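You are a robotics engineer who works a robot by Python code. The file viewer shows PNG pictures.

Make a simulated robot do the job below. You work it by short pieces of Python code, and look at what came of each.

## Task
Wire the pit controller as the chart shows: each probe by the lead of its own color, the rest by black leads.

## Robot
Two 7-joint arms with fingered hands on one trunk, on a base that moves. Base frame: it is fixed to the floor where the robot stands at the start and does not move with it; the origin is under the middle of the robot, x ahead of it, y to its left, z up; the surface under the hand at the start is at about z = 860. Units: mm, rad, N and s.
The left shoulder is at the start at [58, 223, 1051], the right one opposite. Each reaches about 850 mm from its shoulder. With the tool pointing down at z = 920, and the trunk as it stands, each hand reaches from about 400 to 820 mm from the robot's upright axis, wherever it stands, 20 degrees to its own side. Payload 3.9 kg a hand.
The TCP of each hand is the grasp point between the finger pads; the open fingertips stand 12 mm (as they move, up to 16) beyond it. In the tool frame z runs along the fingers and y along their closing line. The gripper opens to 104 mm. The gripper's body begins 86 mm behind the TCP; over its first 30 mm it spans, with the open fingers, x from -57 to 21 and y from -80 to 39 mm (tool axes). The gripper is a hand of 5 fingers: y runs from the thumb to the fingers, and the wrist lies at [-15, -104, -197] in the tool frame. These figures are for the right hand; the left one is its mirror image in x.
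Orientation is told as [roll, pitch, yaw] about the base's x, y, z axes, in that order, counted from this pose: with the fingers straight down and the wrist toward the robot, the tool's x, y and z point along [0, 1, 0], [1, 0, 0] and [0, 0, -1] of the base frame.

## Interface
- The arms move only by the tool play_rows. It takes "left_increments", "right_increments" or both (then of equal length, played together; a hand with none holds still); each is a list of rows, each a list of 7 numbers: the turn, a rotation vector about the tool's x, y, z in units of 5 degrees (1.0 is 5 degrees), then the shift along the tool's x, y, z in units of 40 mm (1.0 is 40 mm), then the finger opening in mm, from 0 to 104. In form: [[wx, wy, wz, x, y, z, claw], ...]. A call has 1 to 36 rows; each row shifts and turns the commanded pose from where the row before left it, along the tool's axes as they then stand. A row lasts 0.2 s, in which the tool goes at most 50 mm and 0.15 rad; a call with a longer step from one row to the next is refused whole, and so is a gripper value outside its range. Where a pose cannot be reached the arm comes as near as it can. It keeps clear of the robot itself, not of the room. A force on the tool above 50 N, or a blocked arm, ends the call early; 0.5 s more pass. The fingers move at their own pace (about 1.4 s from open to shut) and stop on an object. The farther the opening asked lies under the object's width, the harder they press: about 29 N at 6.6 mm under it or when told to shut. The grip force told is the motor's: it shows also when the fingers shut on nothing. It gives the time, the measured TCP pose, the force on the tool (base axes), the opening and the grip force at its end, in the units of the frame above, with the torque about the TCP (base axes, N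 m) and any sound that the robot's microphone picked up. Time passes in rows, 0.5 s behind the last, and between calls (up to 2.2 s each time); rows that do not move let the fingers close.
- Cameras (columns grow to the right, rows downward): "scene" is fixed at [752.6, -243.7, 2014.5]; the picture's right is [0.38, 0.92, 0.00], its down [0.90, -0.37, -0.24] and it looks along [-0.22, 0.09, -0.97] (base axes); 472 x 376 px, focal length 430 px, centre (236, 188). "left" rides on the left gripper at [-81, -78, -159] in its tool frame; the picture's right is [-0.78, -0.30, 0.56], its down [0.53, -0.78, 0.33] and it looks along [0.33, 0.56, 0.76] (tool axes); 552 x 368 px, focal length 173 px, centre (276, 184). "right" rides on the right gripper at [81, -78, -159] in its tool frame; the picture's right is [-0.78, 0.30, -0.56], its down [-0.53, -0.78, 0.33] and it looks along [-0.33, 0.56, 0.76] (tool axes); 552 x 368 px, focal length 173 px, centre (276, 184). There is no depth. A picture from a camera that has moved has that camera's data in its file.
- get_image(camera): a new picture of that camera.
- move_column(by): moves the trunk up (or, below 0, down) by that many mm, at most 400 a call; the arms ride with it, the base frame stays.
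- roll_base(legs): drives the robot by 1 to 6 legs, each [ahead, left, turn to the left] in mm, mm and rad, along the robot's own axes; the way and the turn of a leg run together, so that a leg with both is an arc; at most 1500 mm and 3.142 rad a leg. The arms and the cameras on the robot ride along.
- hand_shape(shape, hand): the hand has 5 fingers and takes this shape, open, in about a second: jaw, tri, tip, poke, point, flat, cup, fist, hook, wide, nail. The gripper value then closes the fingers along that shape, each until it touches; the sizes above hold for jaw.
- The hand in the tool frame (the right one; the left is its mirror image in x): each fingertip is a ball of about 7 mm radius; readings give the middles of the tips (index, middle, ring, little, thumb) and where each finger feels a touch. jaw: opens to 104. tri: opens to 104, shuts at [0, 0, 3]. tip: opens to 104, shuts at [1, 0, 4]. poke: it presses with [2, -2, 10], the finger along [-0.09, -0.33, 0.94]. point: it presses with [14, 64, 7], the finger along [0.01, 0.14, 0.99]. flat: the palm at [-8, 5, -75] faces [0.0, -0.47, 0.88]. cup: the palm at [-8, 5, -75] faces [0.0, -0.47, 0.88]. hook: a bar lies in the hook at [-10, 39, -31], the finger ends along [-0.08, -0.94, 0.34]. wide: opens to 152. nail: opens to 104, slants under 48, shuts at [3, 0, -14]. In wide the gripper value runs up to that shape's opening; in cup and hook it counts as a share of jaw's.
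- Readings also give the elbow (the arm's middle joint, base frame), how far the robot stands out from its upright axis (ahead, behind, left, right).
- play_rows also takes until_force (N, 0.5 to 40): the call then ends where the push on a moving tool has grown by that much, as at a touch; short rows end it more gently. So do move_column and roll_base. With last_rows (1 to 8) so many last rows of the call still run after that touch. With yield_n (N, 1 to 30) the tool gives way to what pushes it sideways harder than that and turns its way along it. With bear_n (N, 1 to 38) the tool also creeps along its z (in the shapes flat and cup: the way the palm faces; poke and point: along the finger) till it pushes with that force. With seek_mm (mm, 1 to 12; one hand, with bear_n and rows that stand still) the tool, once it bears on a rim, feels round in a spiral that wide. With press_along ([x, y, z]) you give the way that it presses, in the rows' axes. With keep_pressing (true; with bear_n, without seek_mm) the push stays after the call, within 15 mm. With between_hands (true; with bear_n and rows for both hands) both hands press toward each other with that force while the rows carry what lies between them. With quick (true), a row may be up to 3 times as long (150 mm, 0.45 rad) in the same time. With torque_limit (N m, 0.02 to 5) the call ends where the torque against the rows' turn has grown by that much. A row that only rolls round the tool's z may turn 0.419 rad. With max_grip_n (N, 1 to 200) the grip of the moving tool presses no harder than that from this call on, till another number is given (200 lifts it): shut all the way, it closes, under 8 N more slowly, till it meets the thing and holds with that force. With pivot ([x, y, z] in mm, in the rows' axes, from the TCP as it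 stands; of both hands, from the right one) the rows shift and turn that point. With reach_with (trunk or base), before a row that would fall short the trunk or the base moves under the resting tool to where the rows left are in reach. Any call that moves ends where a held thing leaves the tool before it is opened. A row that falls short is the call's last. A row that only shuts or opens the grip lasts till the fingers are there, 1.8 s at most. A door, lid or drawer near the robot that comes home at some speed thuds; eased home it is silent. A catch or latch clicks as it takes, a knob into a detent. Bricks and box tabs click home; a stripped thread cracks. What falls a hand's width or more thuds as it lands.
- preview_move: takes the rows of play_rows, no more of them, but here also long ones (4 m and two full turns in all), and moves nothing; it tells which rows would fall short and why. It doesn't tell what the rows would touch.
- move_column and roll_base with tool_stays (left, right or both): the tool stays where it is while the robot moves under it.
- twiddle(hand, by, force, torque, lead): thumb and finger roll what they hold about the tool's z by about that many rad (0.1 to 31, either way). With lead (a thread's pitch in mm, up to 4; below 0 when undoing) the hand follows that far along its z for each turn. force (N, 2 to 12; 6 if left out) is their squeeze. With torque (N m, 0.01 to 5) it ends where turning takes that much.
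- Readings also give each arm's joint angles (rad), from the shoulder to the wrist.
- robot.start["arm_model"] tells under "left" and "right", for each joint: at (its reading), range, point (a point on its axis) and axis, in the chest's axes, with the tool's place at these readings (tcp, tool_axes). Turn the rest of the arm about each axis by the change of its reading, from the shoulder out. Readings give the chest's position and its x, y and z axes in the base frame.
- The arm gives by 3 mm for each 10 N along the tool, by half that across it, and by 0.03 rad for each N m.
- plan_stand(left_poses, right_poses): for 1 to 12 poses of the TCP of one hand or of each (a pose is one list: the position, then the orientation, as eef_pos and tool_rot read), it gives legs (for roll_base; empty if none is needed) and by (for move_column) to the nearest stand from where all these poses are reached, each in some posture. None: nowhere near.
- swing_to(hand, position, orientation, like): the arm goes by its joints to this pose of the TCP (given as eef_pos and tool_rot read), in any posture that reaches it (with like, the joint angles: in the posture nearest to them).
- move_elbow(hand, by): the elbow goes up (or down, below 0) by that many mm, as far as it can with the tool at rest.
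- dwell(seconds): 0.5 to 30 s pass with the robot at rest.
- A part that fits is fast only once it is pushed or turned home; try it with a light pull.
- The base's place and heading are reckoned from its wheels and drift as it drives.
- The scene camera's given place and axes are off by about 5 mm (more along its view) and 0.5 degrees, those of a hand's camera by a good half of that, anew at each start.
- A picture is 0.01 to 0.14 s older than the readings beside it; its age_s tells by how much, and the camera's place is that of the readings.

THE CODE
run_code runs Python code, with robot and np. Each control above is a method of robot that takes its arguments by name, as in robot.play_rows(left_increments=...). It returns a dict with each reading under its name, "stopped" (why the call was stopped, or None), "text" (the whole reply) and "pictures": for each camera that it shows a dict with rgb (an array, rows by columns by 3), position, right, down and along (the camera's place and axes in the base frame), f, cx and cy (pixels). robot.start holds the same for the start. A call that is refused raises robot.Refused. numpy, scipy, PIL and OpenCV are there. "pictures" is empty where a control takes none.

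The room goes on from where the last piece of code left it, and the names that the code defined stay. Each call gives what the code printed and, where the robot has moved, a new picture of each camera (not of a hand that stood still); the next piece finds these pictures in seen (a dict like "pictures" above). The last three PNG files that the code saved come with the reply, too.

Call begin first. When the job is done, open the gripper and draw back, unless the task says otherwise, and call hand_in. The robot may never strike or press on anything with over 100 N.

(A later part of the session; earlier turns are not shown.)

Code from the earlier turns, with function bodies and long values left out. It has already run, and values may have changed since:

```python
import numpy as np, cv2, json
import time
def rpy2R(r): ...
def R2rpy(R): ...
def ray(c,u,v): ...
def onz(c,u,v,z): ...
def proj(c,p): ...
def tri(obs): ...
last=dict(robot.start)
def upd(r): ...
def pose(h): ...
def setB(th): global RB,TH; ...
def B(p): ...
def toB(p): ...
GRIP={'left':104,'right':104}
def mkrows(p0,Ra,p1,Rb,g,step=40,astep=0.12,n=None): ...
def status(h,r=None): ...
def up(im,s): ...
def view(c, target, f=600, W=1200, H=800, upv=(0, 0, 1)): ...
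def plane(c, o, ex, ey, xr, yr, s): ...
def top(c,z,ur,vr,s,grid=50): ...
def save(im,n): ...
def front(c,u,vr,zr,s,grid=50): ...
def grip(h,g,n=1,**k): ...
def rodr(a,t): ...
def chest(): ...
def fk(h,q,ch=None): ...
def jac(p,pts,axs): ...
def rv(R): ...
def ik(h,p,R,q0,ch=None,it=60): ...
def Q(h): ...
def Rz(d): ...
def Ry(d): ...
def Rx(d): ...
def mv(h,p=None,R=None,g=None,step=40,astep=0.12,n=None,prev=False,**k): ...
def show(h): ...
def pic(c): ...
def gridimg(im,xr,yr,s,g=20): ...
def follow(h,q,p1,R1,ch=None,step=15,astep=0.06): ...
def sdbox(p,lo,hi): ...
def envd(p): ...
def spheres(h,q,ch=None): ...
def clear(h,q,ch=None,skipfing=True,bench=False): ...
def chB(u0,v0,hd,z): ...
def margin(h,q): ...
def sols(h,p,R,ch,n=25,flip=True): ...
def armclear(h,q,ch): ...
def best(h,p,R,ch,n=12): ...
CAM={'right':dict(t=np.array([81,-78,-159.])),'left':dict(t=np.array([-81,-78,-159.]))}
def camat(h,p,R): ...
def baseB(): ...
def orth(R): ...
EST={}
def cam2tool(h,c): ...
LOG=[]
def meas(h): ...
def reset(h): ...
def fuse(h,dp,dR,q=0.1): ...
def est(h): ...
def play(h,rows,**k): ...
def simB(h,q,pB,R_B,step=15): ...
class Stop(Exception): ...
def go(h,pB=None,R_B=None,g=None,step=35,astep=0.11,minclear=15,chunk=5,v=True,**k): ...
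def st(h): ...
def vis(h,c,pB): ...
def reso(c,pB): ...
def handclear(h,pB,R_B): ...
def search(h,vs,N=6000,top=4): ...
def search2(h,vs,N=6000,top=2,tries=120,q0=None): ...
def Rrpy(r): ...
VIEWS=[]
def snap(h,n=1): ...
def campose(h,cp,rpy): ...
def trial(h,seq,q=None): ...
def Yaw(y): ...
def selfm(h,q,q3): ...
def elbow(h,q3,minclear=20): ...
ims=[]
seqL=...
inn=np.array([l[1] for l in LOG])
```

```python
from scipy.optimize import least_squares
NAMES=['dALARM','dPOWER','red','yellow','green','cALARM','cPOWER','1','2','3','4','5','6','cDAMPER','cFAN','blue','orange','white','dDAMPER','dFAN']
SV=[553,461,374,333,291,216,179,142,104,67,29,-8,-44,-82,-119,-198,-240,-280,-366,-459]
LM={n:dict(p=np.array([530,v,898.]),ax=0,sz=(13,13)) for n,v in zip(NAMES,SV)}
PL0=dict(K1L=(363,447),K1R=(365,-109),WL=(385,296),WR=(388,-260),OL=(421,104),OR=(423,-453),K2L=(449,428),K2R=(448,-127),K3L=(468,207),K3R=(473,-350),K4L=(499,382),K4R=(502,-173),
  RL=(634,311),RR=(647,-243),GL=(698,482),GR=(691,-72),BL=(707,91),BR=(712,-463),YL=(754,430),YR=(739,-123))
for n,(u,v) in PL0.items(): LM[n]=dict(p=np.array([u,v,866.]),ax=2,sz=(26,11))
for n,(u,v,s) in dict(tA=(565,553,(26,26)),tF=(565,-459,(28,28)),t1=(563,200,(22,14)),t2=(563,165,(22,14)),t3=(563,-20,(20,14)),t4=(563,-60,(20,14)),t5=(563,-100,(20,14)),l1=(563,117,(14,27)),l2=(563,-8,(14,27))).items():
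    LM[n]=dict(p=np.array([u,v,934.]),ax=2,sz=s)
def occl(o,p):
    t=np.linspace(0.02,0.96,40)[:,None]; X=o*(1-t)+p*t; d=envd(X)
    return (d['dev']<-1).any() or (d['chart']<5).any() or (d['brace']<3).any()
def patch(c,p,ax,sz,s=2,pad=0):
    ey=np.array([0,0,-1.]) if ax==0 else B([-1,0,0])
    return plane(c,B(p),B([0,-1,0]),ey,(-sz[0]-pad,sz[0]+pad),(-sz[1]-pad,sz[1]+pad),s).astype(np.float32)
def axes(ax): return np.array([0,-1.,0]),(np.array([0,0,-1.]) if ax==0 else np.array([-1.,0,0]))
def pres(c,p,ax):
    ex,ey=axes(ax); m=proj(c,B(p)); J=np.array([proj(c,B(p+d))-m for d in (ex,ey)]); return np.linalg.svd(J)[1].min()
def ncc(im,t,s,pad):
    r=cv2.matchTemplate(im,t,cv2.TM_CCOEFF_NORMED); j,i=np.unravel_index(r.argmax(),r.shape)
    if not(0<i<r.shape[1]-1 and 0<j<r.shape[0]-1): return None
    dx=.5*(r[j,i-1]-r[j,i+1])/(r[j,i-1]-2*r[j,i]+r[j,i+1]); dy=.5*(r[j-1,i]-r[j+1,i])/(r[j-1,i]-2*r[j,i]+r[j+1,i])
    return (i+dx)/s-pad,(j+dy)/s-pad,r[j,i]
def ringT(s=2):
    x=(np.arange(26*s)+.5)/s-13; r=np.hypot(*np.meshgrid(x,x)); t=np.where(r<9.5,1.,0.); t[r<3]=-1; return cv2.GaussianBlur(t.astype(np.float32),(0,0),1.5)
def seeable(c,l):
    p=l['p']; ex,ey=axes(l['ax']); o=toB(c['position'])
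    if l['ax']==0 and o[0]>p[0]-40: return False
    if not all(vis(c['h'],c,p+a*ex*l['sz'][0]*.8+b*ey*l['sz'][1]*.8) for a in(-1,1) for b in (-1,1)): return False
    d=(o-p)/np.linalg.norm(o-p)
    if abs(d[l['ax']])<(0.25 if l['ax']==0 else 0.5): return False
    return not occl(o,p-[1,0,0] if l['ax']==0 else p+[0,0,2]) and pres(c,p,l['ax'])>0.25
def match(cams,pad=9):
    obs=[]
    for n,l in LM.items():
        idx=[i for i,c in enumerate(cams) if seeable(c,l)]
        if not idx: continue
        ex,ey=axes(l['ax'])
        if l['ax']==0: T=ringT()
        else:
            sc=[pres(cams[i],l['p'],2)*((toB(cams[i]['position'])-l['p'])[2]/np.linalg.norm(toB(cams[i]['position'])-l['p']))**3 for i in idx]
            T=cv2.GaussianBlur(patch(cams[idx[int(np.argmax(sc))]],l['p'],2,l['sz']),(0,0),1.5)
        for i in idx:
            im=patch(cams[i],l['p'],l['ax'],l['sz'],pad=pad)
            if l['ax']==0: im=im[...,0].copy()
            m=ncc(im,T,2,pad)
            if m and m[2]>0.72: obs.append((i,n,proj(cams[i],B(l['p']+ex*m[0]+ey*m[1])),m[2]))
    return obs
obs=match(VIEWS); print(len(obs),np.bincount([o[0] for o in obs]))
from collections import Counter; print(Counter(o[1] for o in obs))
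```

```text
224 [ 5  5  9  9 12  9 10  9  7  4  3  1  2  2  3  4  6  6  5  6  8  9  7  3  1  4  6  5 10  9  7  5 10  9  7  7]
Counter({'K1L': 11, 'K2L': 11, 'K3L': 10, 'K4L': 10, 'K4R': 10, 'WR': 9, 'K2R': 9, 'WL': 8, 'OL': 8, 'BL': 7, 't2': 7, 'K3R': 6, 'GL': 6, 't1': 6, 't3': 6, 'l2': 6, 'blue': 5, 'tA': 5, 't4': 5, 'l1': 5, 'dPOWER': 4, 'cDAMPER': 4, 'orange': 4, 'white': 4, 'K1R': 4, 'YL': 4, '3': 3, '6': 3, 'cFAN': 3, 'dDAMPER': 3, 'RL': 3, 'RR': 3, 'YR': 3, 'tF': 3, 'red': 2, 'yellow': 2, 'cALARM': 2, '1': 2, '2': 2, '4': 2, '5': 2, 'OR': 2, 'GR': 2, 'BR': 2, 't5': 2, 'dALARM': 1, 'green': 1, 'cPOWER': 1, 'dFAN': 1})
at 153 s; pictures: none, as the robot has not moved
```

```python
CAM0={h:dict(t=CAM[h]['t'].copy(),R=CAM[h]['R'].copy()) for h in CAM}
def mkcam(h,p,R,he,f=172.8):
    A=R@CAM0[h]['R']@cv2.Rodrigues(np.radians(he[3:6]))[0]
    return dict(position=p+R@(CAM0[h]['t']+he[:3]),right=A[:,0],down=A[:,1],along=A[:,2],f=f,cx=276.,cy=184.,h=h)
def BA(obs,views,freef=False,sp=0.6,sr=0.1):
    names=sorted(set(o[1] for o in obs)); ni={n:i for i,n in enumerate(names)}; nv=len(views)
    x0=np.r_[np.zeros(12+4+6*nv),np.concatenate([LM[n]['p'] for n in names])]
    vi=np.array([o[0] for o in obs]); li=np.array([ni[o[1]] for o in obs]); uv=np.array([o[2] for o in obs])
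    sg=np.array([0.35 if LM[o[1]]['ax']==0 or o[1][0] in 'tl' else 0.6 for o in obs])
    hi=np.array([v['h']=='right' for v in views]).astype(int)
    def cams(x):
        out=[]
        for i,v in enumerate(views):
            d=x[16+6*i:22+6*i]; k=hi[i]
            c=mkcam(v['h'],v['p']+d[:3],v['R']@cv2.Rodrigues(np.radians(d[3:]))[0],x[6*k:6*k+6],172.8+x[12+k]); c['rgb']=v['rgb']; out.append(c)
        return out
    def res(x):
        cs=cams(x); Pw=x[16+6*nv:].reshape(-1,3)@RB.T
        O=np.array([c['position'] for c in cs])[vi]; A=np.array([[c['right'],c['down'],c['along']] for c in cs])[vi]; f=np.array([c['f'] for c in cs])[vi]
        q=np.einsum('nij,nj->ni',A,Pw[li]-O); m=q[:,:2]/q[:,2:]; m=m*(1+x[14+hi[vi]]*(m**2).sum(1))[:,None]
        e=(m*f[:,None]+[276,184]-uv)/sg[:,None]; nr=np.linalg.norm(e,axis=1,keepdims=True); e=e*np.sqrt(np.log1p(nr**2/4)*4)/np.maximum(nr,1e-9)
        return np.r_[e.ravel(),x[:12]/np.tile([3,3,3,.4,.4,.4],2),x[12:14]/(2 if freef else .001),x[14:16]/(.02 if freef else 1e-6),x[16:16+6*nv]/np.tile([sp]*3+[sr]*3,nv),(x[16+6*nv:]-x0[16+6*nv:])/20]
    s=least_squares(res,x0,method='trf',x_scale='jac',max_nfev=25); x=s.x
    e=res(x)[:2*len(obs)].reshape(-1,2)*sg[:,None]
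    print('cost',s.cost,'rms px',np.sqrt((e**2).mean()),'HE L',x[:6],'R',x[6:12],'f,k',x[12:16]*[1,1,100,100]); d=x[16:16+6*nv].reshape(-1,6); print('view corr std',d.std(0))
    sd=np.sqrt(np.diag(np.linalg.inv(s.jac.T@s.jac))); print('sd HE',sd[:12])
    for n in names: LM[n]['p']=x[16+6*nv+3*ni[n]:][:3].copy(); LM[n]['sd']=sd[16+6*nv+3*ni[n]:][:3]
    return x,cams(x)
t0=time.time()
x,cs=BA(obs,VIEWS); obs=match(cs,pad=5); print(len(obs)); x,cs=BA(obs,VIEWS,freef=True); x,cs=BA(obs,VIEWS)
for n,l in LM.items(): print(n,l['p'].round(1),l.get('sd',np.zeros(3)).round(1))
print(time.time()-t0)
```

```text
cost 72.0019922330513 rms px 0.22127010302606545 HE L [-2.51  0.12  1.75 -0.01 -0.36 -0.18] R [-0.08 -3.56  2.01 -0.2  -0.09  0.11] f,k [ 0.  0. -0. -0.]
view corr std [0.3  0.29 0.14 0.02 0.02 0.03]
sd HE [0.5  0.48 0.73 0.08 0.1  0.07 0.55 0.52 0.72 0.1  0.11 0.09]
258
cost 56.97892033247952 rms px 0.20968666581226703 HE L [-2.73 -0.32  1.17 -0.   -0.34 -0.18] R [-0.07 -3.52  2.18 -0.21 -0.1   0.1 ] f,k [ 0.61  0.08  0.06 -0.09]
view corr std [0.32 0.3  0.16 0.02 0.02 0.03]
sd HE [0.51 0.53 0.89 0.08 0.1  0.07 0.5  0.53 0.81 0.09 0.09 0.08]
cost 58.09237612871949 rms px 0.21108861310911345 HE L [-2.51 -0.06  1.81  0.03 -0.37 -0.18] R [-0.1  -3.6   2.07 -0.2  -0.1   0.11] f,k [ 0.  0. -0. -0.]
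view corr std [0.32 0.3  0.17 0.02 0.03 0.03]
sd HE [0.48 0.46 0.69 0.08 0.09 0.07 0.45 0.45 0.67 0.09 0.09 0.08]
dALARM [530.2 550.8 896.9] [10.5  8.4 14.8]
dPOWER [527.6 459.  899.9] [0.8 0.4 1.4]
red [526.9 373.8 900.4] [0.8 0.4 1.6]
yellow [526.8 333.8 900.3] [1.7 0.9 2.9]
green [529.1 291.6 896.9] [10.5  9.1 14.4]
cALARM [526.3 214.9 899.9] [0.5 0.3 1.1]
cPOWER [525.8 177.9 900. ] [0.8 0.4 2.1]
1 [525.2 141.1 900.7] [0.5 0.3 1.2]
2 [525.2 104.2 900.1] [0.4 0.3 0.9]
3 [525.  67. 900.] [0.4 0.3 0.9]
4 [524.9  30.  900.1] [0.5 0.3 1. ]
5 [524.6  -7.  900.2] [0.5 0.3 1. ]
6 [524.1 -43.7 900.9] [0.4 0.3 0.9]
cDAMPER [523.8 -80.5 901. ] [0.5 0.3 1. ]
cFAN [ 523.7 -117.6  900.6] [0.5 0.3 1. ]
blue [ 523.5 -196.   900.5] [0.6 0.3 0.9]
orange [ 523.4 -236.   900.1] [0.7 0.5 1.1]
white [ 523.2 -276.1  899.8] [0.5 0.4 0.9]
dDAMPER [ 522.6 -361.4  899.9] [0.6 0.7 1.1]
dFAN [ 526.7 -457.1  893.8] [ 9.8 11.7 13. ]
K1L [364.8 445.8 866.3] [0.4 0.4 1.1]
K1R [ 361.8 -107.4  867.3] [0.5 0.4 1.2]
WL [388.5 295.4 871.2] [0.4 0.4 1. ]
WR [ 391.5 -256.3  871.5] [0.3 0.4 0.9]
OL [417.5 104.8 869.3] [0.3 0.4 1. ]
OR [ 428.6 -454.2  872.5] [0.5 0.7 1.4]
K2L [450.6 427.3 866.1] [0.3 0.3 1.1]
K2R [ 443.4 -125.5  866.9] [0.3 0.3 0.8]
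K3L [469.1 207.3 866.6] [0.4 0.4 1. ]
K3R [ 477.6 -350.9  867. ] [0.4 0.4 1.1]
K4L [499.5 381.  867.1] [0.4 0.3 1. ]
K4R [ 502.2 -166.7  868.1] [0.3 0.4 0.9]
RL [632.1 310.7 869.2] [1.3 2.7 4.1]
RR [ 642.4 -240.3  867.7] [1.  0.8 1.6]
GL [700.6 486.1 864.3] [1.5 0.7 1.7]
GR [689.5 -70.9 868.6] [1.9 1.  2.3]
BL [700.4  93.8 866.6] [1.2 0.5 1.4]
BR [ 705.8 -457.7  867.7] [11.9  6.1 15.1]
YL [752.4 432.7 868.7] [1.4 0.7 1.5]
YR [ 728.3 -115.   869.6] [2.1 0.9 1.9]
tA [565.1 553.8 936.5] [0.6 0.6 1.2]
tF [ 559.  -452.9  936.8] [0.9 1.1 1.3]
t1 [563.6 200.7 936.7] [0.4 0.3 0.9]
t2 [563.7 166.5 936.8] [0.3 0.3 0.8]
t3 [562.1 -16.2 937. ] [0.4 0.3 0.9]
t4 [562.  -55.5 937.1] [0.5 0.4 1.1]
t5 [566.2 -97.3 937.4] [0.4 0.3 0.8]
l1 [564.6 118.2 927.7] [0.4 0.5 1.8]
l2 [562.   -4.6 936.9] [0.4 0.3 0.9]
67.7384352684021
at 153 s; pictures: none, as the robot has not moved
```

```python
HE={'left':x[:6].copy(),'right':x[6:12].copy()}
def camat(h,p,R): return mkcam(h,p,R,HE[h])
def cam2tool(h,c):
    A=orth(np.array([c['right'],c['down'],c['along']]).T); R=A@CAM0[h]['R'].T
    return np.array(c['position'])-R@CAM0[h]['t'],R
CS0=cs
def faceu(v): return 524.7+0.0058*v
SOCK={}
for n in NAMES:
    P_=[]
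    for i,nn,m,sc in obs:
        if nn==n:
            o,d=ray(cs[i],*m); o=toB(o); d=toB(d); nrm=np.array([1,-0.0058,0]); P_.append(o+d*(524.7-o@nrm)/(d@nrm))
    SOCK[n]=np.mean(P_,0); print(n,len(P_),SOCK[n].round(1),np.std(P_,0).round(1))
def ptile(c,p,s=8,hw=40,hh=14):
    im=plane(c,B(p),B([0,-1,0]),B([-1,0,0]),(-hw,hw),(-hh,hh),s); return gridimg(im,(-hw,hw),(-hh,hh),s,5)
rowsi=[]
for n in ['K1L','K4R','K3L','WR','OL']:
    l=LM[n]; idx=[i for i,c in enumerate(cs) if seeable(c,l)]
    sc=[pres(cs[i],l['p'],2)*((toB(cs[i]['position'])-l['p'])[2]/np.linalg.norm(toB(cs[i]['position'])-l['p']))**2 for i in idx]
    o=np.argsort(sc)[::-1][:2]; print(n,[(idx[k],(toB(cs[idx[k]]['position'])-l['p']).round()) for k in o])
    rowsi.append(np.hstack([ptile(cs[idx[k]],np.r_[l['p'][:2],867]) for k in o]))
save(np.vstack(rowsi),'a')
```

```text
dALARM 1 [527.9 548.9 900.1] [0. 0. 0.]
dPOWER 4 [527.4 459.  900.3] [0.  0.1 0.1]
red 3 [526.9 373.9 900.6] [0.  0.1 0.1]
yellow 2 [526.6 333.9 900.5] [0. 0. 0.]
green 1 [526.4 294.  900.6] [0. 0. 0.]
cALARM 2 [525.9 215.1 900.5] [0.  0.3 0. ]
cPOWER 2 [525.7 177.9 900. ] [0.  0.  0.3]
1 3 [525.5 141.1 900. ] [0.  0.1 0.1]
2 4 [525.3 104.2 899.8] [0.  0.1 0.2]
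3 4 [525.1  67.  899.9] [0.  0.1 0.1]
4 3 [524.9  30.1 900.1] [0.  0.  0.1]
5 3 [524.7  -7.1 900. ] [0.  0.1 0.1]
6 5 [524.4 -44.  900. ] [0.  0.3 0.2]
cDAMPER 3 [524.2 -80.7 900.2] [0.  0.3 0.1]
cFAN 4 [ 524.  -117.6  900. ] [0.  0.1 0.4]
blue 5 [ 523.6 -196.1  900.3] [0.  0.2 0.2]
orange 4 [ 523.3 -236.1  900.2] [0.  0.1 0.1]
white 5 [ 523.1 -276.1  900. ] [0.  0.1 0. ]
dDAMPER 4 [ 522.6 -361.3  899.9] [0.  0.2 0.1]
dFAN 1 [ 522.1 -451.5  900. ] [0. 0. 0.]
K1L [(19, array([ 36.,   2., 213.])), (20, array([ 65., -68., 207.]))]
K4R [(15, array([-29.,  35., 219.])), (10, array([-19., -23., 288.]))]
K3L [(33, array([-40., -53., 350.])), (27, array([ 39.,  55., 271.]))]
WR [(14, array([ 71., -12., 215.])), (0, array([  5.,  92., 178.]))]
OL [(6, array([ 24.,  85., 210.])), (7, array([ 81., -30., 337.]))]
at 153 s; pictures: a.png
```

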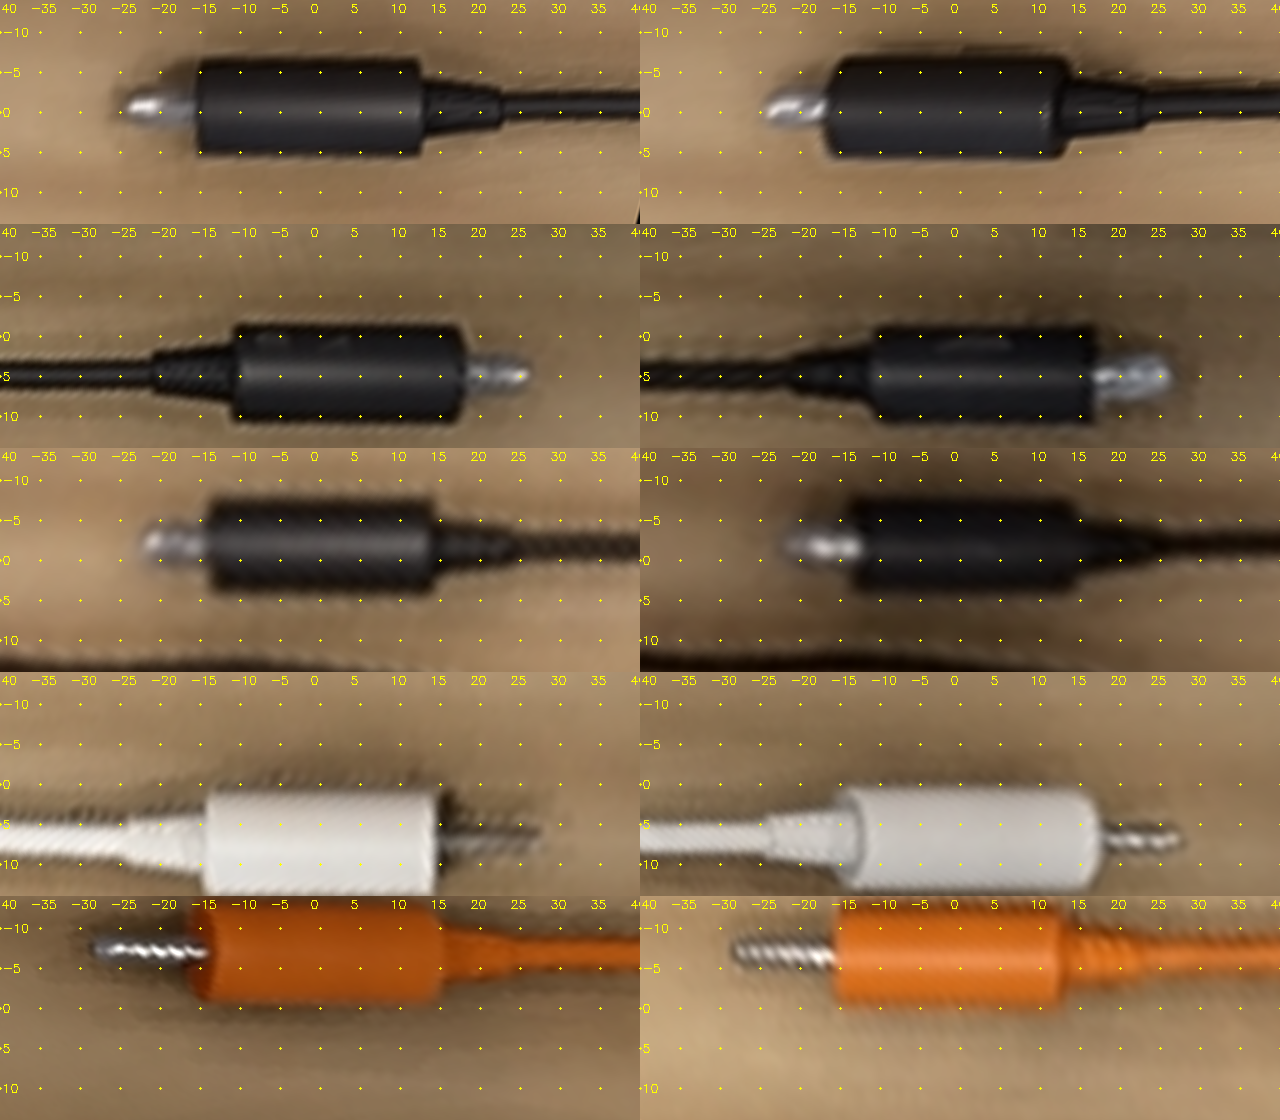

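```python
from scipy.optimize import minimize
for n in SOCK: SOCK[n][2]=900.1
def circ(c0,d,r,n=20):
    a=np.cross(d,[0.3,0.2,1.]); a/=np.linalg.norm(a); b=np.cross(d,a); t=np.linspace(0,2*np.pi,n,endpoint=False)[:,None]
    return c0+r*(np.cos(t)*a+np.sin(t)*b)
def parts(cen,d,col):
    rp,lp=(2.75,9.5) if col=='black' else (1.75,14.)
    rb=6.0
    return dict(body=np.vstack([circ(cen+14*d,d,rb),circ(cen-14*d,d,rb)]),rel=np.vstack([circ(cen-14*d,d,3.4),circ(cen-24*d,d,2.4)]),pin=np.vstack([circ(cen+14*d,d,rp),circ(cen+(14+lp)*d,d,rp)]))
def like(rgb,col):
    f=rgb.astype(np.float32); R_,G,Bl=f[...,0],f[...,1],f[...,2]; s=f.sum(-1)+1e-3
    if col=='black': return -(R_*1.0-0.5*Bl)
    if col=='white': return Bl-0.45*R_
    if col=='orange': return (R_-2*Bl+0*G)/s+0.5*(R_-G)/s
    if col=='red': return (R_-G)/s
    if col=='yellow': return (G-Bl)/s
    if col=='green': return (G-R_)/s
    if col=='blue': return (Bl-R_)/s
class Fit:
    def __init__(s,c,cenB,col,half=45,S=6):
        s.c=c;s.col=col;s.S=S; p=B(cenB); m=proj(c,p); z=(p-c['position'])@c['along']
        cor=proj(c,p+np.array([[a,b,e] for a in(-1,1) for b in (-1,1) for e in (-.3,.3)])*half*.8)
        s.x0,s.y0=np.maximum(np.floor(cor.min(0)),0).astype(int); x1,y1=np.ceil(cor.max(0)).astype(int)
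        s.im=cv2.resize(c['rgb'][s.y0:y1,s.x0:x1],None,fx=S,fy=S,interpolation=cv2.INTER_CUBIC); s.L=like(s.im,col); s.pp=c['f']/z*S
    def px(s,P): return (proj(s.c,P@RB.T)-[s.x0,s.y0])*s.S-.5
    def edge(s,cen,d,w=1.3):
        pts=s.px(parts(cen,d,s.col)['body']); H=cv2.convexHull(pts.astype(np.float32),clockwise=False)[:,0].astype(float)
        H2=np.vstack([H,H[:1]]); seg=np.diff(H2,axis=0); ln=np.linalg.norm(seg,axis=1); cum=np.r_[0,np.cumsum(ln)]
        t=(np.arange(120)+.5)/120*cum[-1]; k=np.searchsorted(cum,t)-1; X=H2[k]+seg[k]*((t-cum[k])/ln[k])[:,None]
        n=np.stack([seg[k,1],-seg[k,0]],1)/ln[k,None]; n*=np.sign(((X-H.mean(0))*n).sum(1))[:,None]
        from scipy.ndimage import map_coordinates as mc
        o=max(w*s.pp,s.S*.8); f=lambda Y: mc(s.L,[Y[:,1],Y[:,0]],order=1,mode='nearest')
        return sum(f(X-n*o*a)-f(X+n*o*a) for a in (.4,1.)).mean()
    def draw(s,cen,d,im=None,colr=(0,255,255)):
        im=s.im.copy() if im is None else im
        for k,P_ in parts(cen,d,s.col).items():
            H=cv2.convexHull(s.px(P_).astype(np.float32)); cv2.polylines(im,[np.round(H*8).astype(np.int32)],True,colr,1,cv2.LINE_AA,3)
        return im
ZP=867.3
def dirv(a,pitch=0): a=np.radians(a);b=np.radians(pitch); return np.array([np.cos(a)*np.cos(b),np.sin(a)*np.cos(b),np.sin(b)])
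def fitplug(c,uv,ang,col,rad=8,arad=15,z=None):
    z=ZP if z is None else z
    F=Fit(c,np.r_[uv,z],col)
    g=[(F.edge(np.array([uv[0]+a,uv[1]+b,z]),dirv(ang+t),2.5),a,b,t) for a in np.arange(-rad,rad+.1,2.5) for b in np.arange(-rad,rad+.1,2.5) for t in np.arange(-arad,arad+.1,15)]
    _,a,b,t=max(g); x0=np.array([uv[0]+a,uv[1]+b,ang+t])
    r=minimize(lambda x:-F.edge(np.r_[x[:2],z],dirv(x[2])),x0,method='Nelder-Mead',options=dict(initial_simplex=np.vstack([x0,x0+np.diag([1.5,1.5,5])]),xatol=.03,fatol=1e-3))
    return r.x,-r.fun,F.draw(np.r_[r.x[:2],z],dirv(r.x[2]))
def tile(ims,H=320,ncol=4):
    ims=[cv2.resize(i,(int(i.shape[1]*H/i.shape[0]),H),interpolation=cv2.INTER_AREA) for i in ims]
    rows=[np.hstack(ims[i:i+ncol]) for i in range(0,len(ims),ncol)]; W=max(r.shape[1] for r in rows)
    return np.vstack([np.pad(r,((0,0),(0,W-r.shape[1]),(0,0))) for r in rows])
ims=[]
for n,col in [('K1L','black'),('WR','white'),('OL','orange')]:
    l=LM[n]; idx=[i for i,c in enumerate(cs) if seeable(c,l)]
    for k,i in enumerate(idx):
        xx,sc,im=fitplug(cs[i],PL0[n],90 if n[-1]=='L' else -90,col); print(n,i,xx.round(1),round(sc,2),(toB(cs[i]['position'])-l['p']).round())
        if k<4: ims.append(im)
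save(tile(ims),'a')
```

```text
K1L 19 [365.5 447.   89.6] 96.25 [ 36.   2. 213.]
K1L 20 [365.5 446.6  89.6] 90.2 [ 65. -68. 207.]
K1L 21 [364.9 447.1  89.7] 78.72 [-23.   9. 289.]
K1L 22 [365.4 446.8  89.7] 86.43 [ 79. -20. 251.]
K1L 23 [365.9 446.9  89.7] 76.22 [158.  26. 251.]
K1L 26 [365.2 446.7  90. ] 66.86 [135. -64. 300.]
K1L 27 [365.3 446.5  89.9] 81.45 [ 143. -184.  271.]
K1L 28 [365.6 446.   90.3] 73.32 [ 189. -292.  291.]
K1L 33 [365.6 445.9  89.9] 70.76 [  64. -291.  351.]
K1L 34 [365.5 446.5  89.2] 82.22 [  36. -168.  374.]
K1L 35 [365.1 446.9  89.7] 79.46 [ 59. -61. 410.]
WR 0 [ 384.6 -256.2  -90.1] 97.67 [  5.  92. 178.]
WR 2 [ 384.8 -256.4  -89.7] 80.84 [ 24. 149. 200.]
WR 3 [ 384.4 -256.5  -89.9] 72.47 [ 46. 168. 211.]
WR 4 [ 384.5 -257.8  -89.7] 74.7 [ 53. 303. 208.]
WR 9 [ 383.8 -256.7  -91.4] 85.11 [153. 147. 286.]
WR 10 [ 384.1 -256.8  -90.4] 99.72 [ 92.  67. 284.]
WR 12 [ 384.2 -255.4  -90.4] 66.64 [  70. -223.  215.]
WR 14 [ 384.  -256.5  -90.2] 116.95 [ 71. -12. 215.]
WR 15 [ 384.5 -256.6  -90.6] 78.96 [ 82. 124. 215.]
WR 16 [ 384.7 -256.3  -90.5] 99.08 [  7.  70. 226.]
WR 17 [ 385.  -256.8  -90.4] 112.08 [-93.   8. 225.]
WR 18 [ 384.8 -256.6  -90.3] 102.52 [  8. -49. 386.]
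OL 6 [424.7 105.5  89.3] 0.72 [ 24.  85. 210.]
OL 7 [424.4 105.5  89.4] 0.76 [ 81. -30. 337.]
OL 10 [424.2 104.1  88.8] 0.71 [  66. -294.  287.]
OL 26 [424.3 104.3  89. ] 0.58 [ 82. 277. 297.]
OL 28 [424.6 105.   88.6] 0.58 [137.  49. 288.]
OL 29 [424.5 104.2  88.3] 0.58 [115. -33. 288.]
OL 30 [424.3 105.1  89.6] 0.57 [ 77. -89. 288.]
OL 31 [424.3 104.7  89.7] 0.75 [  27. -115.  208.]
OL 32 [424.5 105.3  90. ] 0.59 [  21. -104.  348.]
at 153 s; pictures: a.png
```

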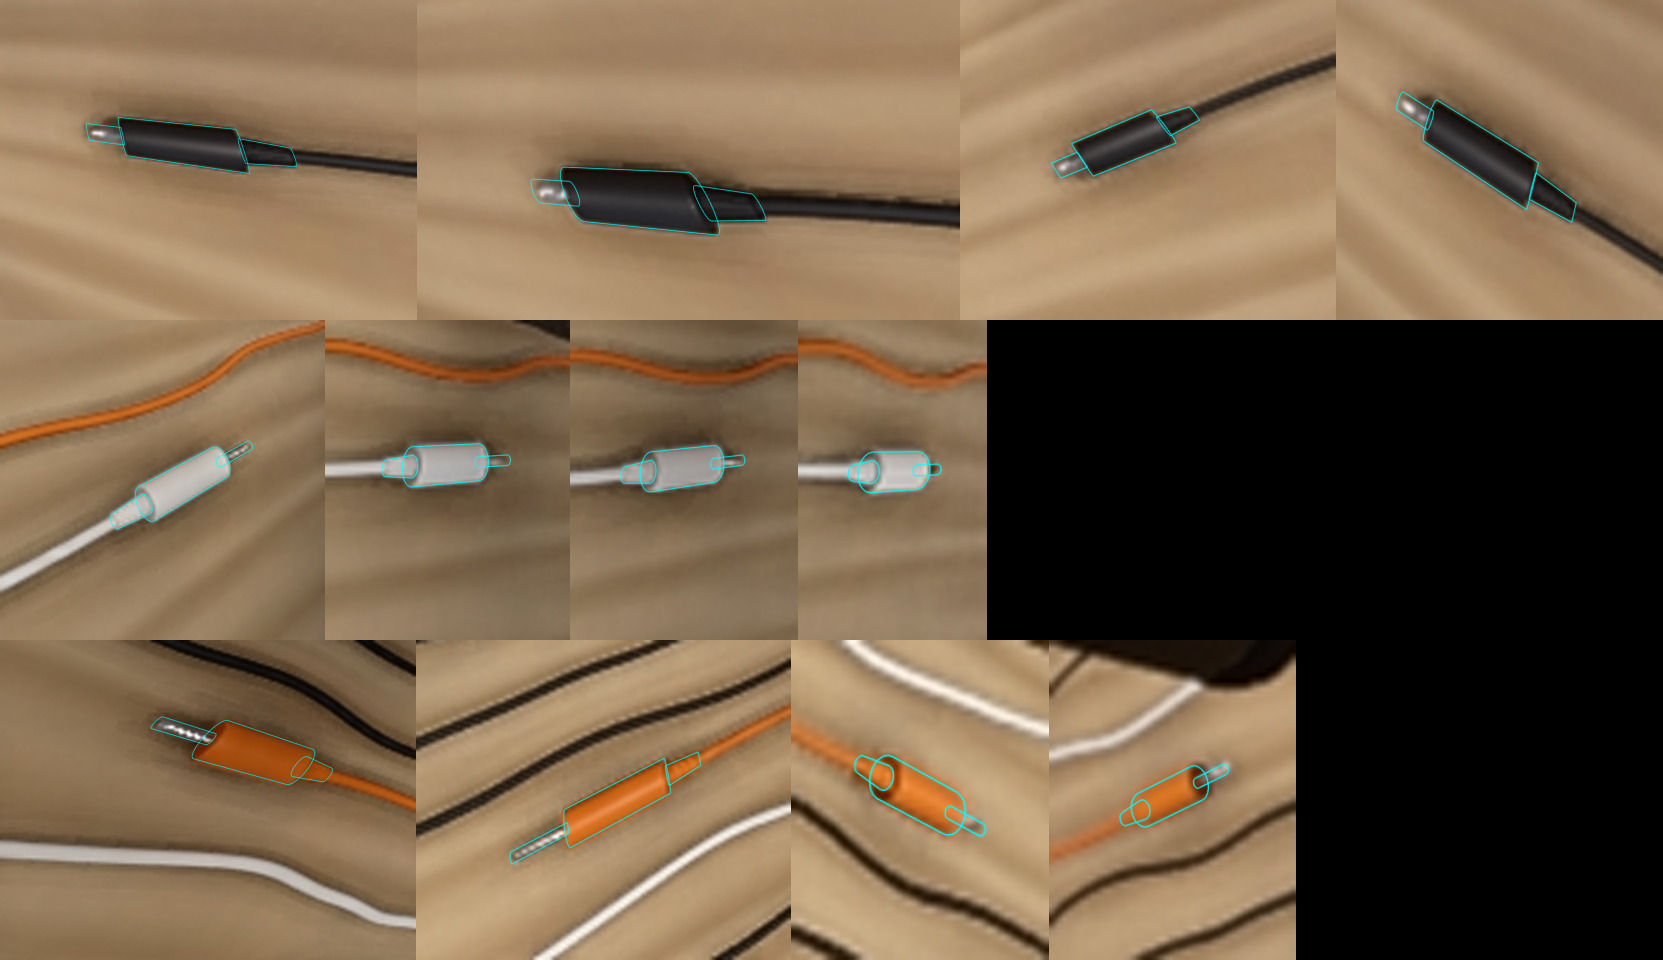

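```python
SG={'right':1,'left':-1}
def toolR(h,A): return Yaw(A-90*SG[h])
def pickpose(h,xx,z,c=3.5): return np.r_[xx[:2]-c*dirv(xx[2])[:2],z],toolR(h,xx[2])
def tips(h): return np.array(last[h+'_fingertips'])
def tipdraw(h,c,F,im):
    p,R=est(h)
    for i in (0,1,4):
        P_=p+R@tips(h)[i]; m=F.px(P_[None])[0]; rr=7*c['f']/((B(P_)-c['position'])@c['along'])*F.S
        cv2.circle(im,(int(m[0]),int(m[1])),int(rr),(255,0,255),1,cv2.LINE_AA)
    return im
h='left'; xx=np.array([365.4,446.8,89.7])
go(h,[400,480,1000],Yaw(110),g=22); 
if Q(h)[2]>-2.0: elbow(h,-2.1)
go(h,*pickpose(h,xx,930))
go(h,*pickpose(h,xx,890),step=20)
c=snap(h,2); x2,sc,im=fitplug(c,xx[:2],xx[2],'black',rad=2.5,arad=0); print(x2,sc,tips(h))
F=Fit(c,np.r_[xx[:2],ZP],'black'); save(tile([tipdraw(h,c,F,im)],600),'a')
```

```text
l t=157 [ 399.1  479.8 1001.2] rpy [  0.1  -0.2 109.8] F [-0.6  0.3 -0.6] w 20.9 gf 0.0 q [ 1.89  1.18 -2.2   2.03 -1.85  1.82 -0.39] (60.9, 'chart', 'hand') 
l t=161 [365.8 443.6 929.9] rpy [  0.1   0.1 179.8] F [0.1 0.2 0.1] w 20.9 gf 0.0 q [ 1.66  1.11 -2.14  1.71 -1.26  1.62  0.51] (67.6, 'chart', 'hand') 
l t=162 [366.2 443.6 890.3] rpy [  0.1   0.1 179.7] F [-0.   0.6  0.6] w 20.9 gf 0.0 q [ 1.56  1.07 -2.15  1.64 -1.28  1.54  0.48] (59.9, 'probe', 'wrist') 
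[365.43 448.15  88.67] 45.007137298583984 [[ -8.1  18.3   4.2]
 [  8.4  17.8   3.6]
 [ 25.   -7.3 -56.2]
 [ 36.9  -7.9 -62.3]
 [  0.3 -20.    3.8]]
at 162 s; pictures: scene, left, a.png
```

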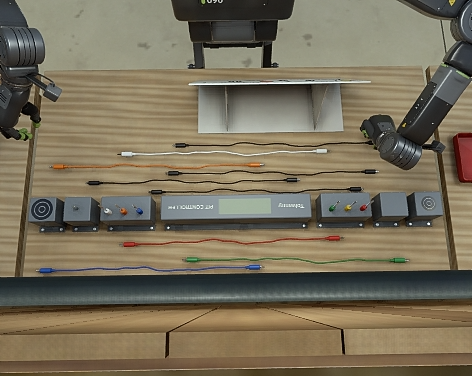

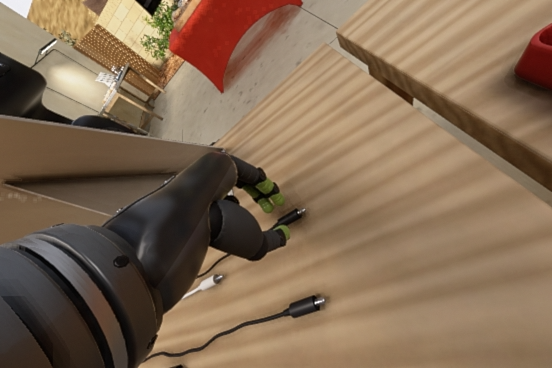

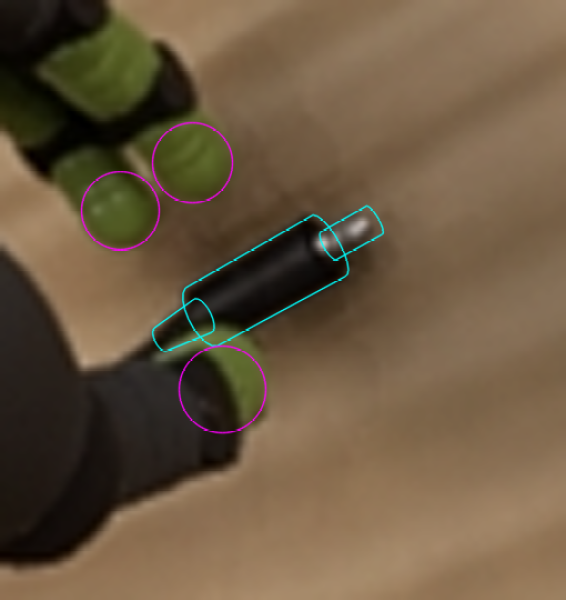

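```python
def rel(h,dB,n=1,g=None,**k):
    e=EST[h]; g=GRIP[h] if g is None else g
    return play(h,mkrows(e['p'],e['R'],e['p']+B(dB),e['R'],g,n=n),**k)
go(h,*pickpose(h,xx,878),step=12)
r=rel(h,[0,0,-9],n=9,until_force=2.5); print(r['text']); st(h)
c=snap(h,2); F=Fit(c,np.r_[xx[:2],ZP],'black'); save(tile([tipdraw(h,c,F,F.draw(np.r_[xx[:2],ZP],dirv(xx[2])))],600),'a')
```

```text
l t=162 [365.7 442.8 877.5] rpy [  0.1  -0.1 179.7] F [ 0.1 -0.4 -0.2] w 20.9 gf 0.1 q [ 1.52  1.04 -2.15  1.61 -1.28  1.52  0.47] (54.3, 'probe', 'wrist') 
time_s: 164.6
left_eef_pos: [502.4, 277.2, 872.7]
left_tool_rot: [0.002, -0.003, 2.758]
left_ft_force: [0.1, 0.7, 0.9]
left_ft_torque: [0.01, 0.02, 0.02]
left_gripper_width: 22.6
left_grasp_force: 0.1
left_shape: tri
left_fingertips: [[-8.6, 18.0, 3.8], [8.4, 17.8, 3.6], [25.0, -7.3, -56.2], [36.9, -7.9, -62.3], [0.3, -20.0, 3.8]]
left_joint angles: [1.511, 1.044, -2.152, 1.609, -1.288, 1.504, 0.468]
left_elbow: [441.4, 413.2, 1249.8]
right_eef_pos: [218.1, -538.4, 1100.1]
right_tool_rot: [0.001, -0.001, -1.158]
right_ft_force: [-0.6, -0.4, -0.4]
right_ft_torque: [0.03, 0.01, 0.0]
right_gripper_width: 14.1
right_grasp_force: 0.0
right_shape: tri
right_fingertips: [[8.9, 14.2, 4.0], [-9.6, 14.6, 3.8], [-24.8, -7.4, -54.6], [-35.9, -8.7, -61.4], [-0.9, -15.4, 2.9]]
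right_joint angles: [1.625, 1.71, -1.517, 2.265, -2.135, 1.499, -1.812]
right_elbow: [-139.4, -481.0, 1273.8]
left joints allow a turn about the tool's z of: [2.269, -2.443]
trunk travel left (down, up): [-385.0, 7.0]
robot x, y, heading: [81.8, 27.1, -0.38]
stands out: [463.0, 306.0, 572.0, 617.0]
chest position: [52.5, 35.0, 1270.4]
chest axes: [[0.9282, -0.3721, -0.0006], [0.3721, 0.9282, 0.0003], [0.0004, -0.0005, 1.0]]
stopped in row 9 (left hand): the force on the tool changed by as much as was asked; the commanded pose now lies on the row's line, as far along as the tool got
l t=165 [364.6 442.2 872.4] rpy [  0.2  -0.2 179.7] F [-0.2  0.7  0.9] w 22.6 gf 0.1 q [ 1.51  1.04 -2.15  1.61 -1.29  1.5   0.47] (55.2, 'probe', 'wrist') stopped in row 9 (left hand): the force on the tool changed by as much as was asked; the commanded pose now lies on the row's line, as far along as the tool got
at 165 s; pictures: scene, left, a.png
```

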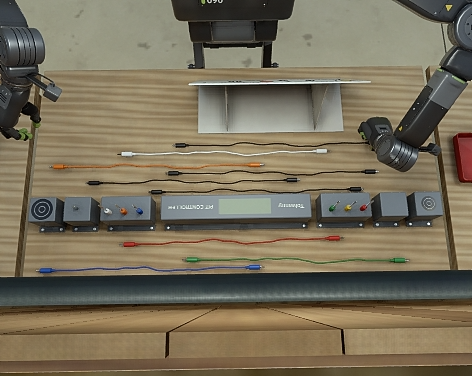

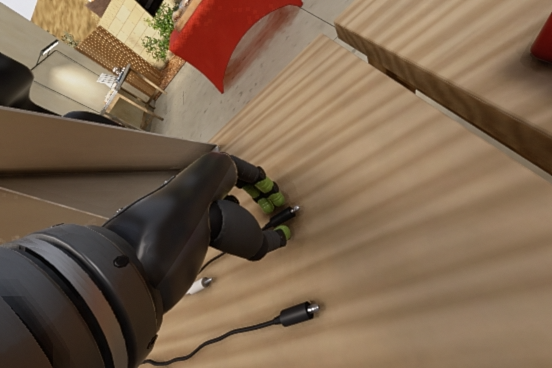

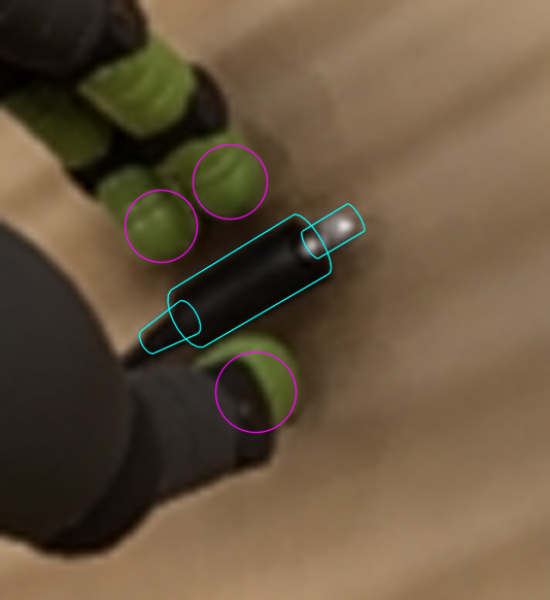

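```python
ZP=867.6
def brief(r,h):
    print('   ',{k:v for k,v in r.items() if k not in ('text','pictures') and (('touch' in k) or ('sound' in k) or ('mean' in k) or 'seek' in k)},'tips',tips(h)[[0,1,4]].tolist())
rel(h,[0,0.6,0.3])
r=play(h,[[0,0,0,0,0,0,0]]*2,max_grip_n=25); print(r['text']); st(h)
c=snap(h,2); F=Fit(c,np.r_[xx[:2],ZP],'black'); i1=tipdraw(h,c,F,F.draw(np.r_[xx[:2],ZP],dirv(xx[2])))
p,R=est(h); cenT=R.T@(np.r_[xx[:2],ZP]-p); dT=R.T@dirv(xx[2]); print(cenT,dT)
rel(h,[0,0,40],n=5); st(h); brief(last,h)
c=snap(h,2); p,R=est(h); F=Fit(c,p+R@cenT,'black'); i2=tipdraw(h,c,F,F.draw(p+R@cenT,R@dT))
save(tile([i1,i2],600),'a')
```

```text
time_s: 166.5
left_eef_pos: [503.1, 279.1, 874.1]
left_tool_rot: [0.002, -0.002, 2.758]
left_ft_force: [-0.7, -0.9, 1.9]
left_mean force: [-0.12, -0.04, 0.82]
left_ft_torque: [-0.04, -0.05, 0.01]
left_gripper_width: 5.5
left_grasp_force: 25.2
left_shape: tri
left_fingertips: [[-11.8, 7.7, 4.7], [14.3, 7.3, 3.2], [25.1, -6.0, -59.0], [36.8, -8.4, -64.6], [-0.7, -11.5, 3.6]]
left_touch: [[-9.7, 3.8, 3.4], [10.1, 3.6, 4.7], -, -, [-0.9, -7.1, 3.9]]
left_joint angles: [1.513, 1.044, -2.15, 1.606, -1.286, 1.508, 0.464]
left_elbow: [440.5, 416.1, 1250.8]
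right_eef_pos: [217.9, -538.6, 1100.0]
right_tool_rot: [0.003, -0.001, -1.158]
right_ft_force: [-0.9, 0.0, 0.5]
right_mean force: [0.0, 0.0, -0.03]
right_ft_torque: [-0.02, 0.01, 0.02]
right_gripper_width: 14.1
right_grasp_force: 0.1
right_shape: tri
right_fingertips: [[8.9, 14.2, 4.0], [-9.6, 14.6, 3.8], [-24.8, -7.4, -54.6], [-35.9, -8.7, -61.4], [-0.9, -15.4, 2.9]]
right_joint angles: [1.625, 1.71, -1.517, 2.265, -2.135, 1.499, -1.812]
right_elbow: [-139.4, -481.0, 1273.8]
left joints allow a turn about the tool's z of: [2.269, -2.443]
trunk travel left (down, up): [-385.0, 7.0]
robot x, y, heading: [81.9, 27.1, -0.381]
stands out: [464.0, 306.0, 571.0, 617.0]
chest position: [52.3, 34.7, 1270.5]
chest axes: [[0.9282, -0.3722, -0.0005], [0.3722, 0.9282, 0.0006], [0.0002, -0.0007, 1.0]]
l t=166 [364.4 443.9 873.1] rpy [  0.2  -0.2 179.7] F [-0.3 -1.1  1.9] w 5.5 gf 25.2 q [ 1.51  1.04 -2.15  1.61 -1.29  1.51  0.46] (54.6, 'probe', 'wrist') 
[-2.94 -1.02  5.53] [-1. -0. -0.]
l t=168 [364.9 442.7 885.6] rpy [  0.2  -0.2 179.7] F [ 1.  -0.4  0. ] w 0.0 gf 19.7 q [ 1.54  1.06 -2.14  1.63 -1.29  1.54  0.48] (57.8, 'probe', 'wrist') stopped in row 4 (left hand): the held thing left the tool; the commanded pose is now the measured one
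    {'left_mean force': [-0.12, -0.04, 0.82], 'right_mean force': [0.0, 0.0, -0.03], 'left_touch': [[-9.7, 3.8, 3.4], [10.1, 3.6, 4.7], None, None, [-0.9, -7.1, 3.9]]} tips [[-9.5, 6.1, 5.2], [8.6, 2.6, 4.5], [-1.6, -3.6, 3.1]]
at 168 s; pictures: scene, left, a.png
```

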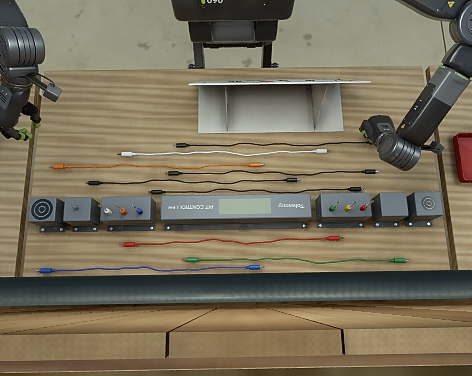

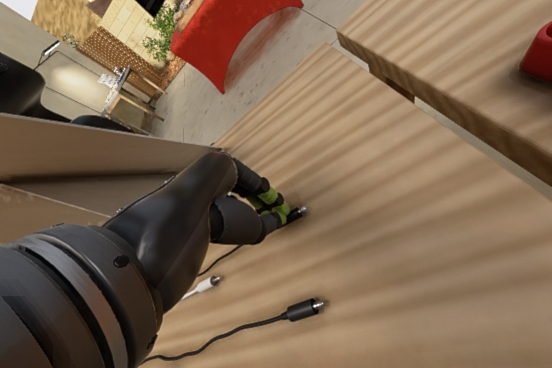

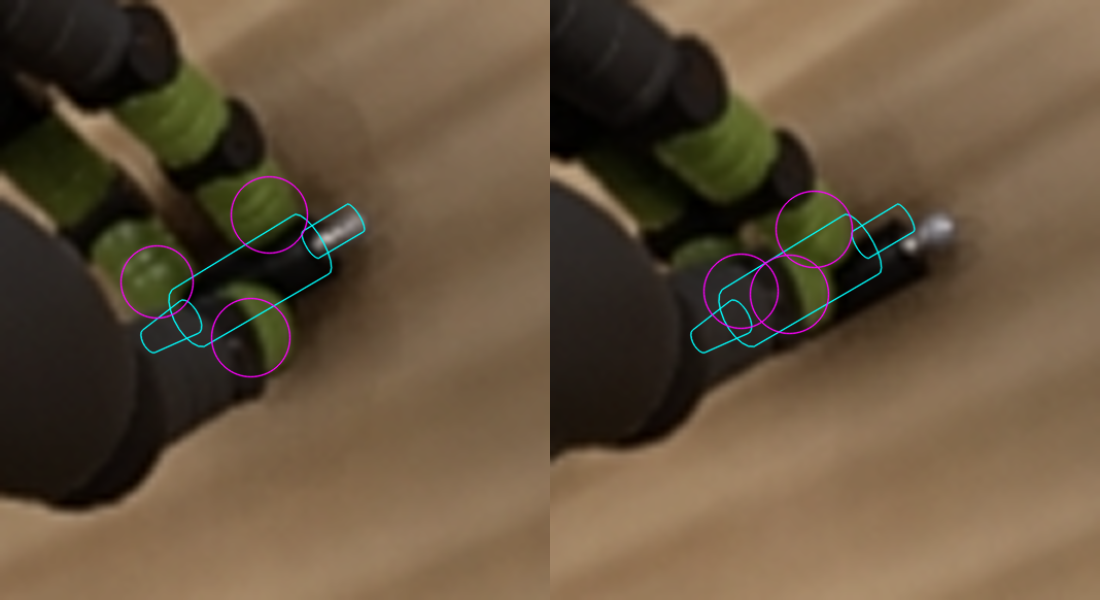

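```python
go(h,[365,443,960],g=20)
upd(robot.hand_shape(shape='tip',hand=h)); print(last[h+'_gripper_width'],tips(h))
play(h,[[0,0,0,0,0,0,22]]); 
go(h,[365,441,905])
c=snap(h,2); xx,sc,im=fitplug(c,xx[:2],xx[2],'black'); print(xx,sc,tips(h))
F=Fit(c,np.r_[xx[:2],ZP],'black'); save(tile([im],600),'a')
```

```text
l t=169 [364.1 443.7 959.7] rpy [  0.2  -0.2 179.7] F [0.5 0.6 0.1] w 19.3 gf 0.0 q [ 1.68  1.16 -2.08  1.75 -1.25  1.72  0.54] (53.8, 'chart', 'hand') 
99.0 [[ -1.6  58.1   2. ]
 [  8.4  -4.4 -43. ]
 [ 24.3  -7.6 -56.3]
 [ 35.9  -7.6 -61.9]
 [  0.2 -58.1   0.9]]
l t=173 [365.6 441.4 904.9] rpy [  0.2  -0.2 179.7] F [0.1 0.6 0.6] w 20.1 gf 0.1 q [ 1.57  1.08 -2.11  1.66 -1.28  1.59  0.5 ] (62.5, 'probe', 'wrist') 
[364.02 448.33  88.91] 65.66389465332031 [[ -1.1  18.3   4. ]
 [  9.2  -2.6 -47. ]
 [ 24.3  -7.6 -56.3]
 [ 35.9  -7.6 -61.9]
 [ -0.4 -18.7   3.2]]
at 173 s; pictures: scene, left, a.png
```

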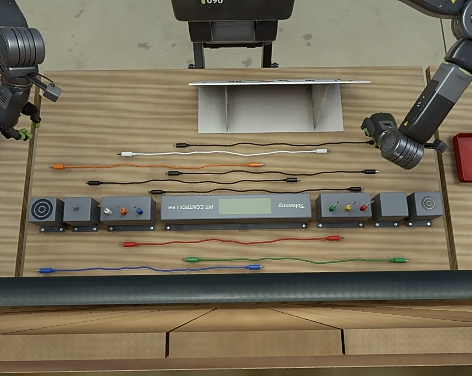

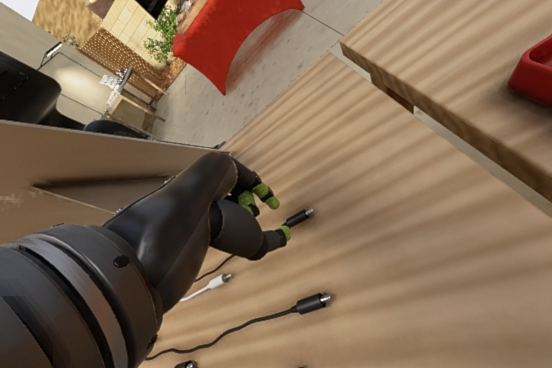

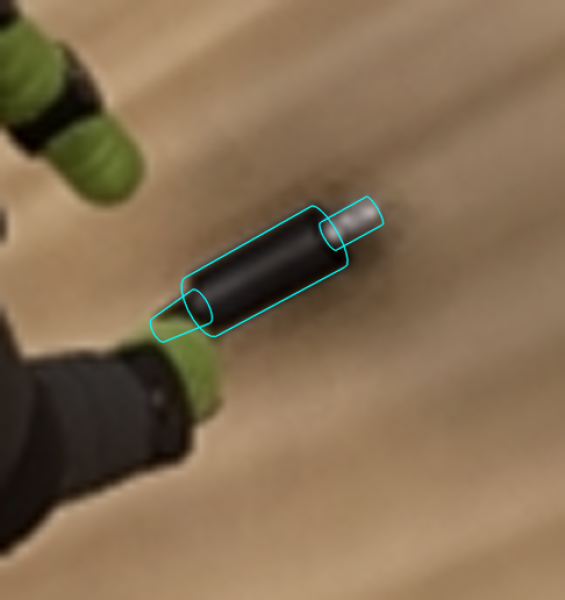

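```python
def tch(h): return [t for t in (last.get(h+'_touch') or [])]
_upd=upd
def upd(r):
    for k in [k for k in last if 'touch' in k or 'sound' in k or 'mean' in k]: del last[k]
    return _upd(r)
def hs(h): print('    tips',tips(h)[[0,4]].tolist(),'touch',last.get(h+'_touch'),'mean',None if h+'_mean force' not in last else toB(last[h+'_mean force']).round(1),{k:v for k,v in last.items() if 'sound' in k})
go(h,*pickpose(h,xx,877,c=2),step=15)
r=rel(h,[0,0,-8],n=8,until_force=2.5); st(h); hs(h)
r=play(h,[[0,0,0,0,0,0,22]]*3,bear_n=5); st(h); hs(h)
r=play(h,[[0,0,0,0,0,0,0]]*3,max_grip_n=10,bear_n=5); st(h); hs(h); print(r['text'][-300:])
c=snap(h,2); F=Fit(c,np.r_[xx[:2],ZP],'black'); i1=tipdraw(h,c,F,F.draw(np.r_[xx[:2],ZP],dirv(xx[2])))
p,R=est(h); cenT=R.T@(np.r_[xx[:2],ZP]-p); dT=R.T@dirv(xx[2]); print(cenT,dT)
rel(h,[0,0,24],n=4); st(h); hs(h)
c=snap(h,2); p,R=est(h); F=Fit(c,p+R@cenT,'black'); i2=tipdraw(h,c,F,F.draw(p+R@cenT,R@dT))
save(tile([i1,i2],600),'a')
```

```text
l t=174 [364.7 446.3 877. ] rpy [  0.    0.1 178.9] F [ 0.   0.  -0.6] w 20.1 gf 0.1 q [ 1.5   1.06 -2.12  1.62 -1.31  1.53  0.46] (57.4, 'probe', 'wrist') 
l t=176 [364.3 447.3 872.9] rpy [  0.1   0.2 178.8] F [0.2 0.1 0.4] w 22.4 gf 0.0 q [ 1.49  1.06 -2.12  1.61 -1.32  1.52  0.46] (57.5, 'probe', 'wrist') stopped in row 7 (left hand): the force on the tool changed by as much as was asked; the commanded pose now lies on the row's line, as far along as the tool got
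    tips [[0.4, 18.3, 3.7], [-0.4, -18.7, 3.2]] touch None mean None {}
l t=177 [364.1 445.7 872.4] rpy [  0.    0.2 178.8] F [ 0.4 -0.6  4.8] w 22.6 gf 0.1 q [ 1.49  1.06 -2.12  1.61 -1.31  1.52  0.46] (57.1, 'probe', 'wrist') 
    tips [[-0.6, 17.3, 3.8], [-0.4, -18.7, 3.2]] touch [[-3.3, 19.1, 12.0], None, None, None, [-4.1, -21.6, 11.9]] mean [-0.2  0.1  4.5] {}
l t=178 [364.4 446.5 872.4] rpy [  0.   -0.1 178.8] F [-2.2 -0.7  4.8] w 3.4 gf 9.8 q [ 1.49  1.05 -2.12  1.61 -1.31  1.52  0.46] (56.6, 'probe', 'wrist') 
    tips [[-1.5, 11.0, 4.9], [-0.8, -10.9, 2.6]] touch [[-2.1, 9.2, 7.9], None, None, None, [-0.7, -6.3, 5.0]] mean [-1.9 -0.1  6.6] {}
low a turn about the tool's z of: [2.269, -2.443]
trunk travel left (down, up): [-385.0, 7.0]
robot x, y, heading: [81.8, 27.1, -0.38]
stands out: [462.0, 307.0, 573.0, 617.0]
chest position: [51.8, 35.0, 1270.0]
chest axes: [[0.9282, -0.3721, 0.0], [0.3721, 0.9282, 0.0007], [-0.0003, -0.0006, 1.0]]
[-1.83  0.41  4.81] [-1.  0. -0.]
l t=179 [364.3 446.4 895.1] rpy [  0.   -0.1 178.8] F [ 0.1  0.2 -0.2] w 3.6 gf 10.1 q [ 1.53  1.09 -2.1   1.65 -1.31  1.57  0.48] (63.0, 'probe', 'wrist') 
    tips [[-0.8, 9.1, 5.4], [-0.8, -10.9, 2.6]] touch [[-0.6, 5.7, 5.3], None, None, None, [-0.4, -5.8, 4.3]] mean None {}
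at 179 s; pictures: scene, left, a.png
```

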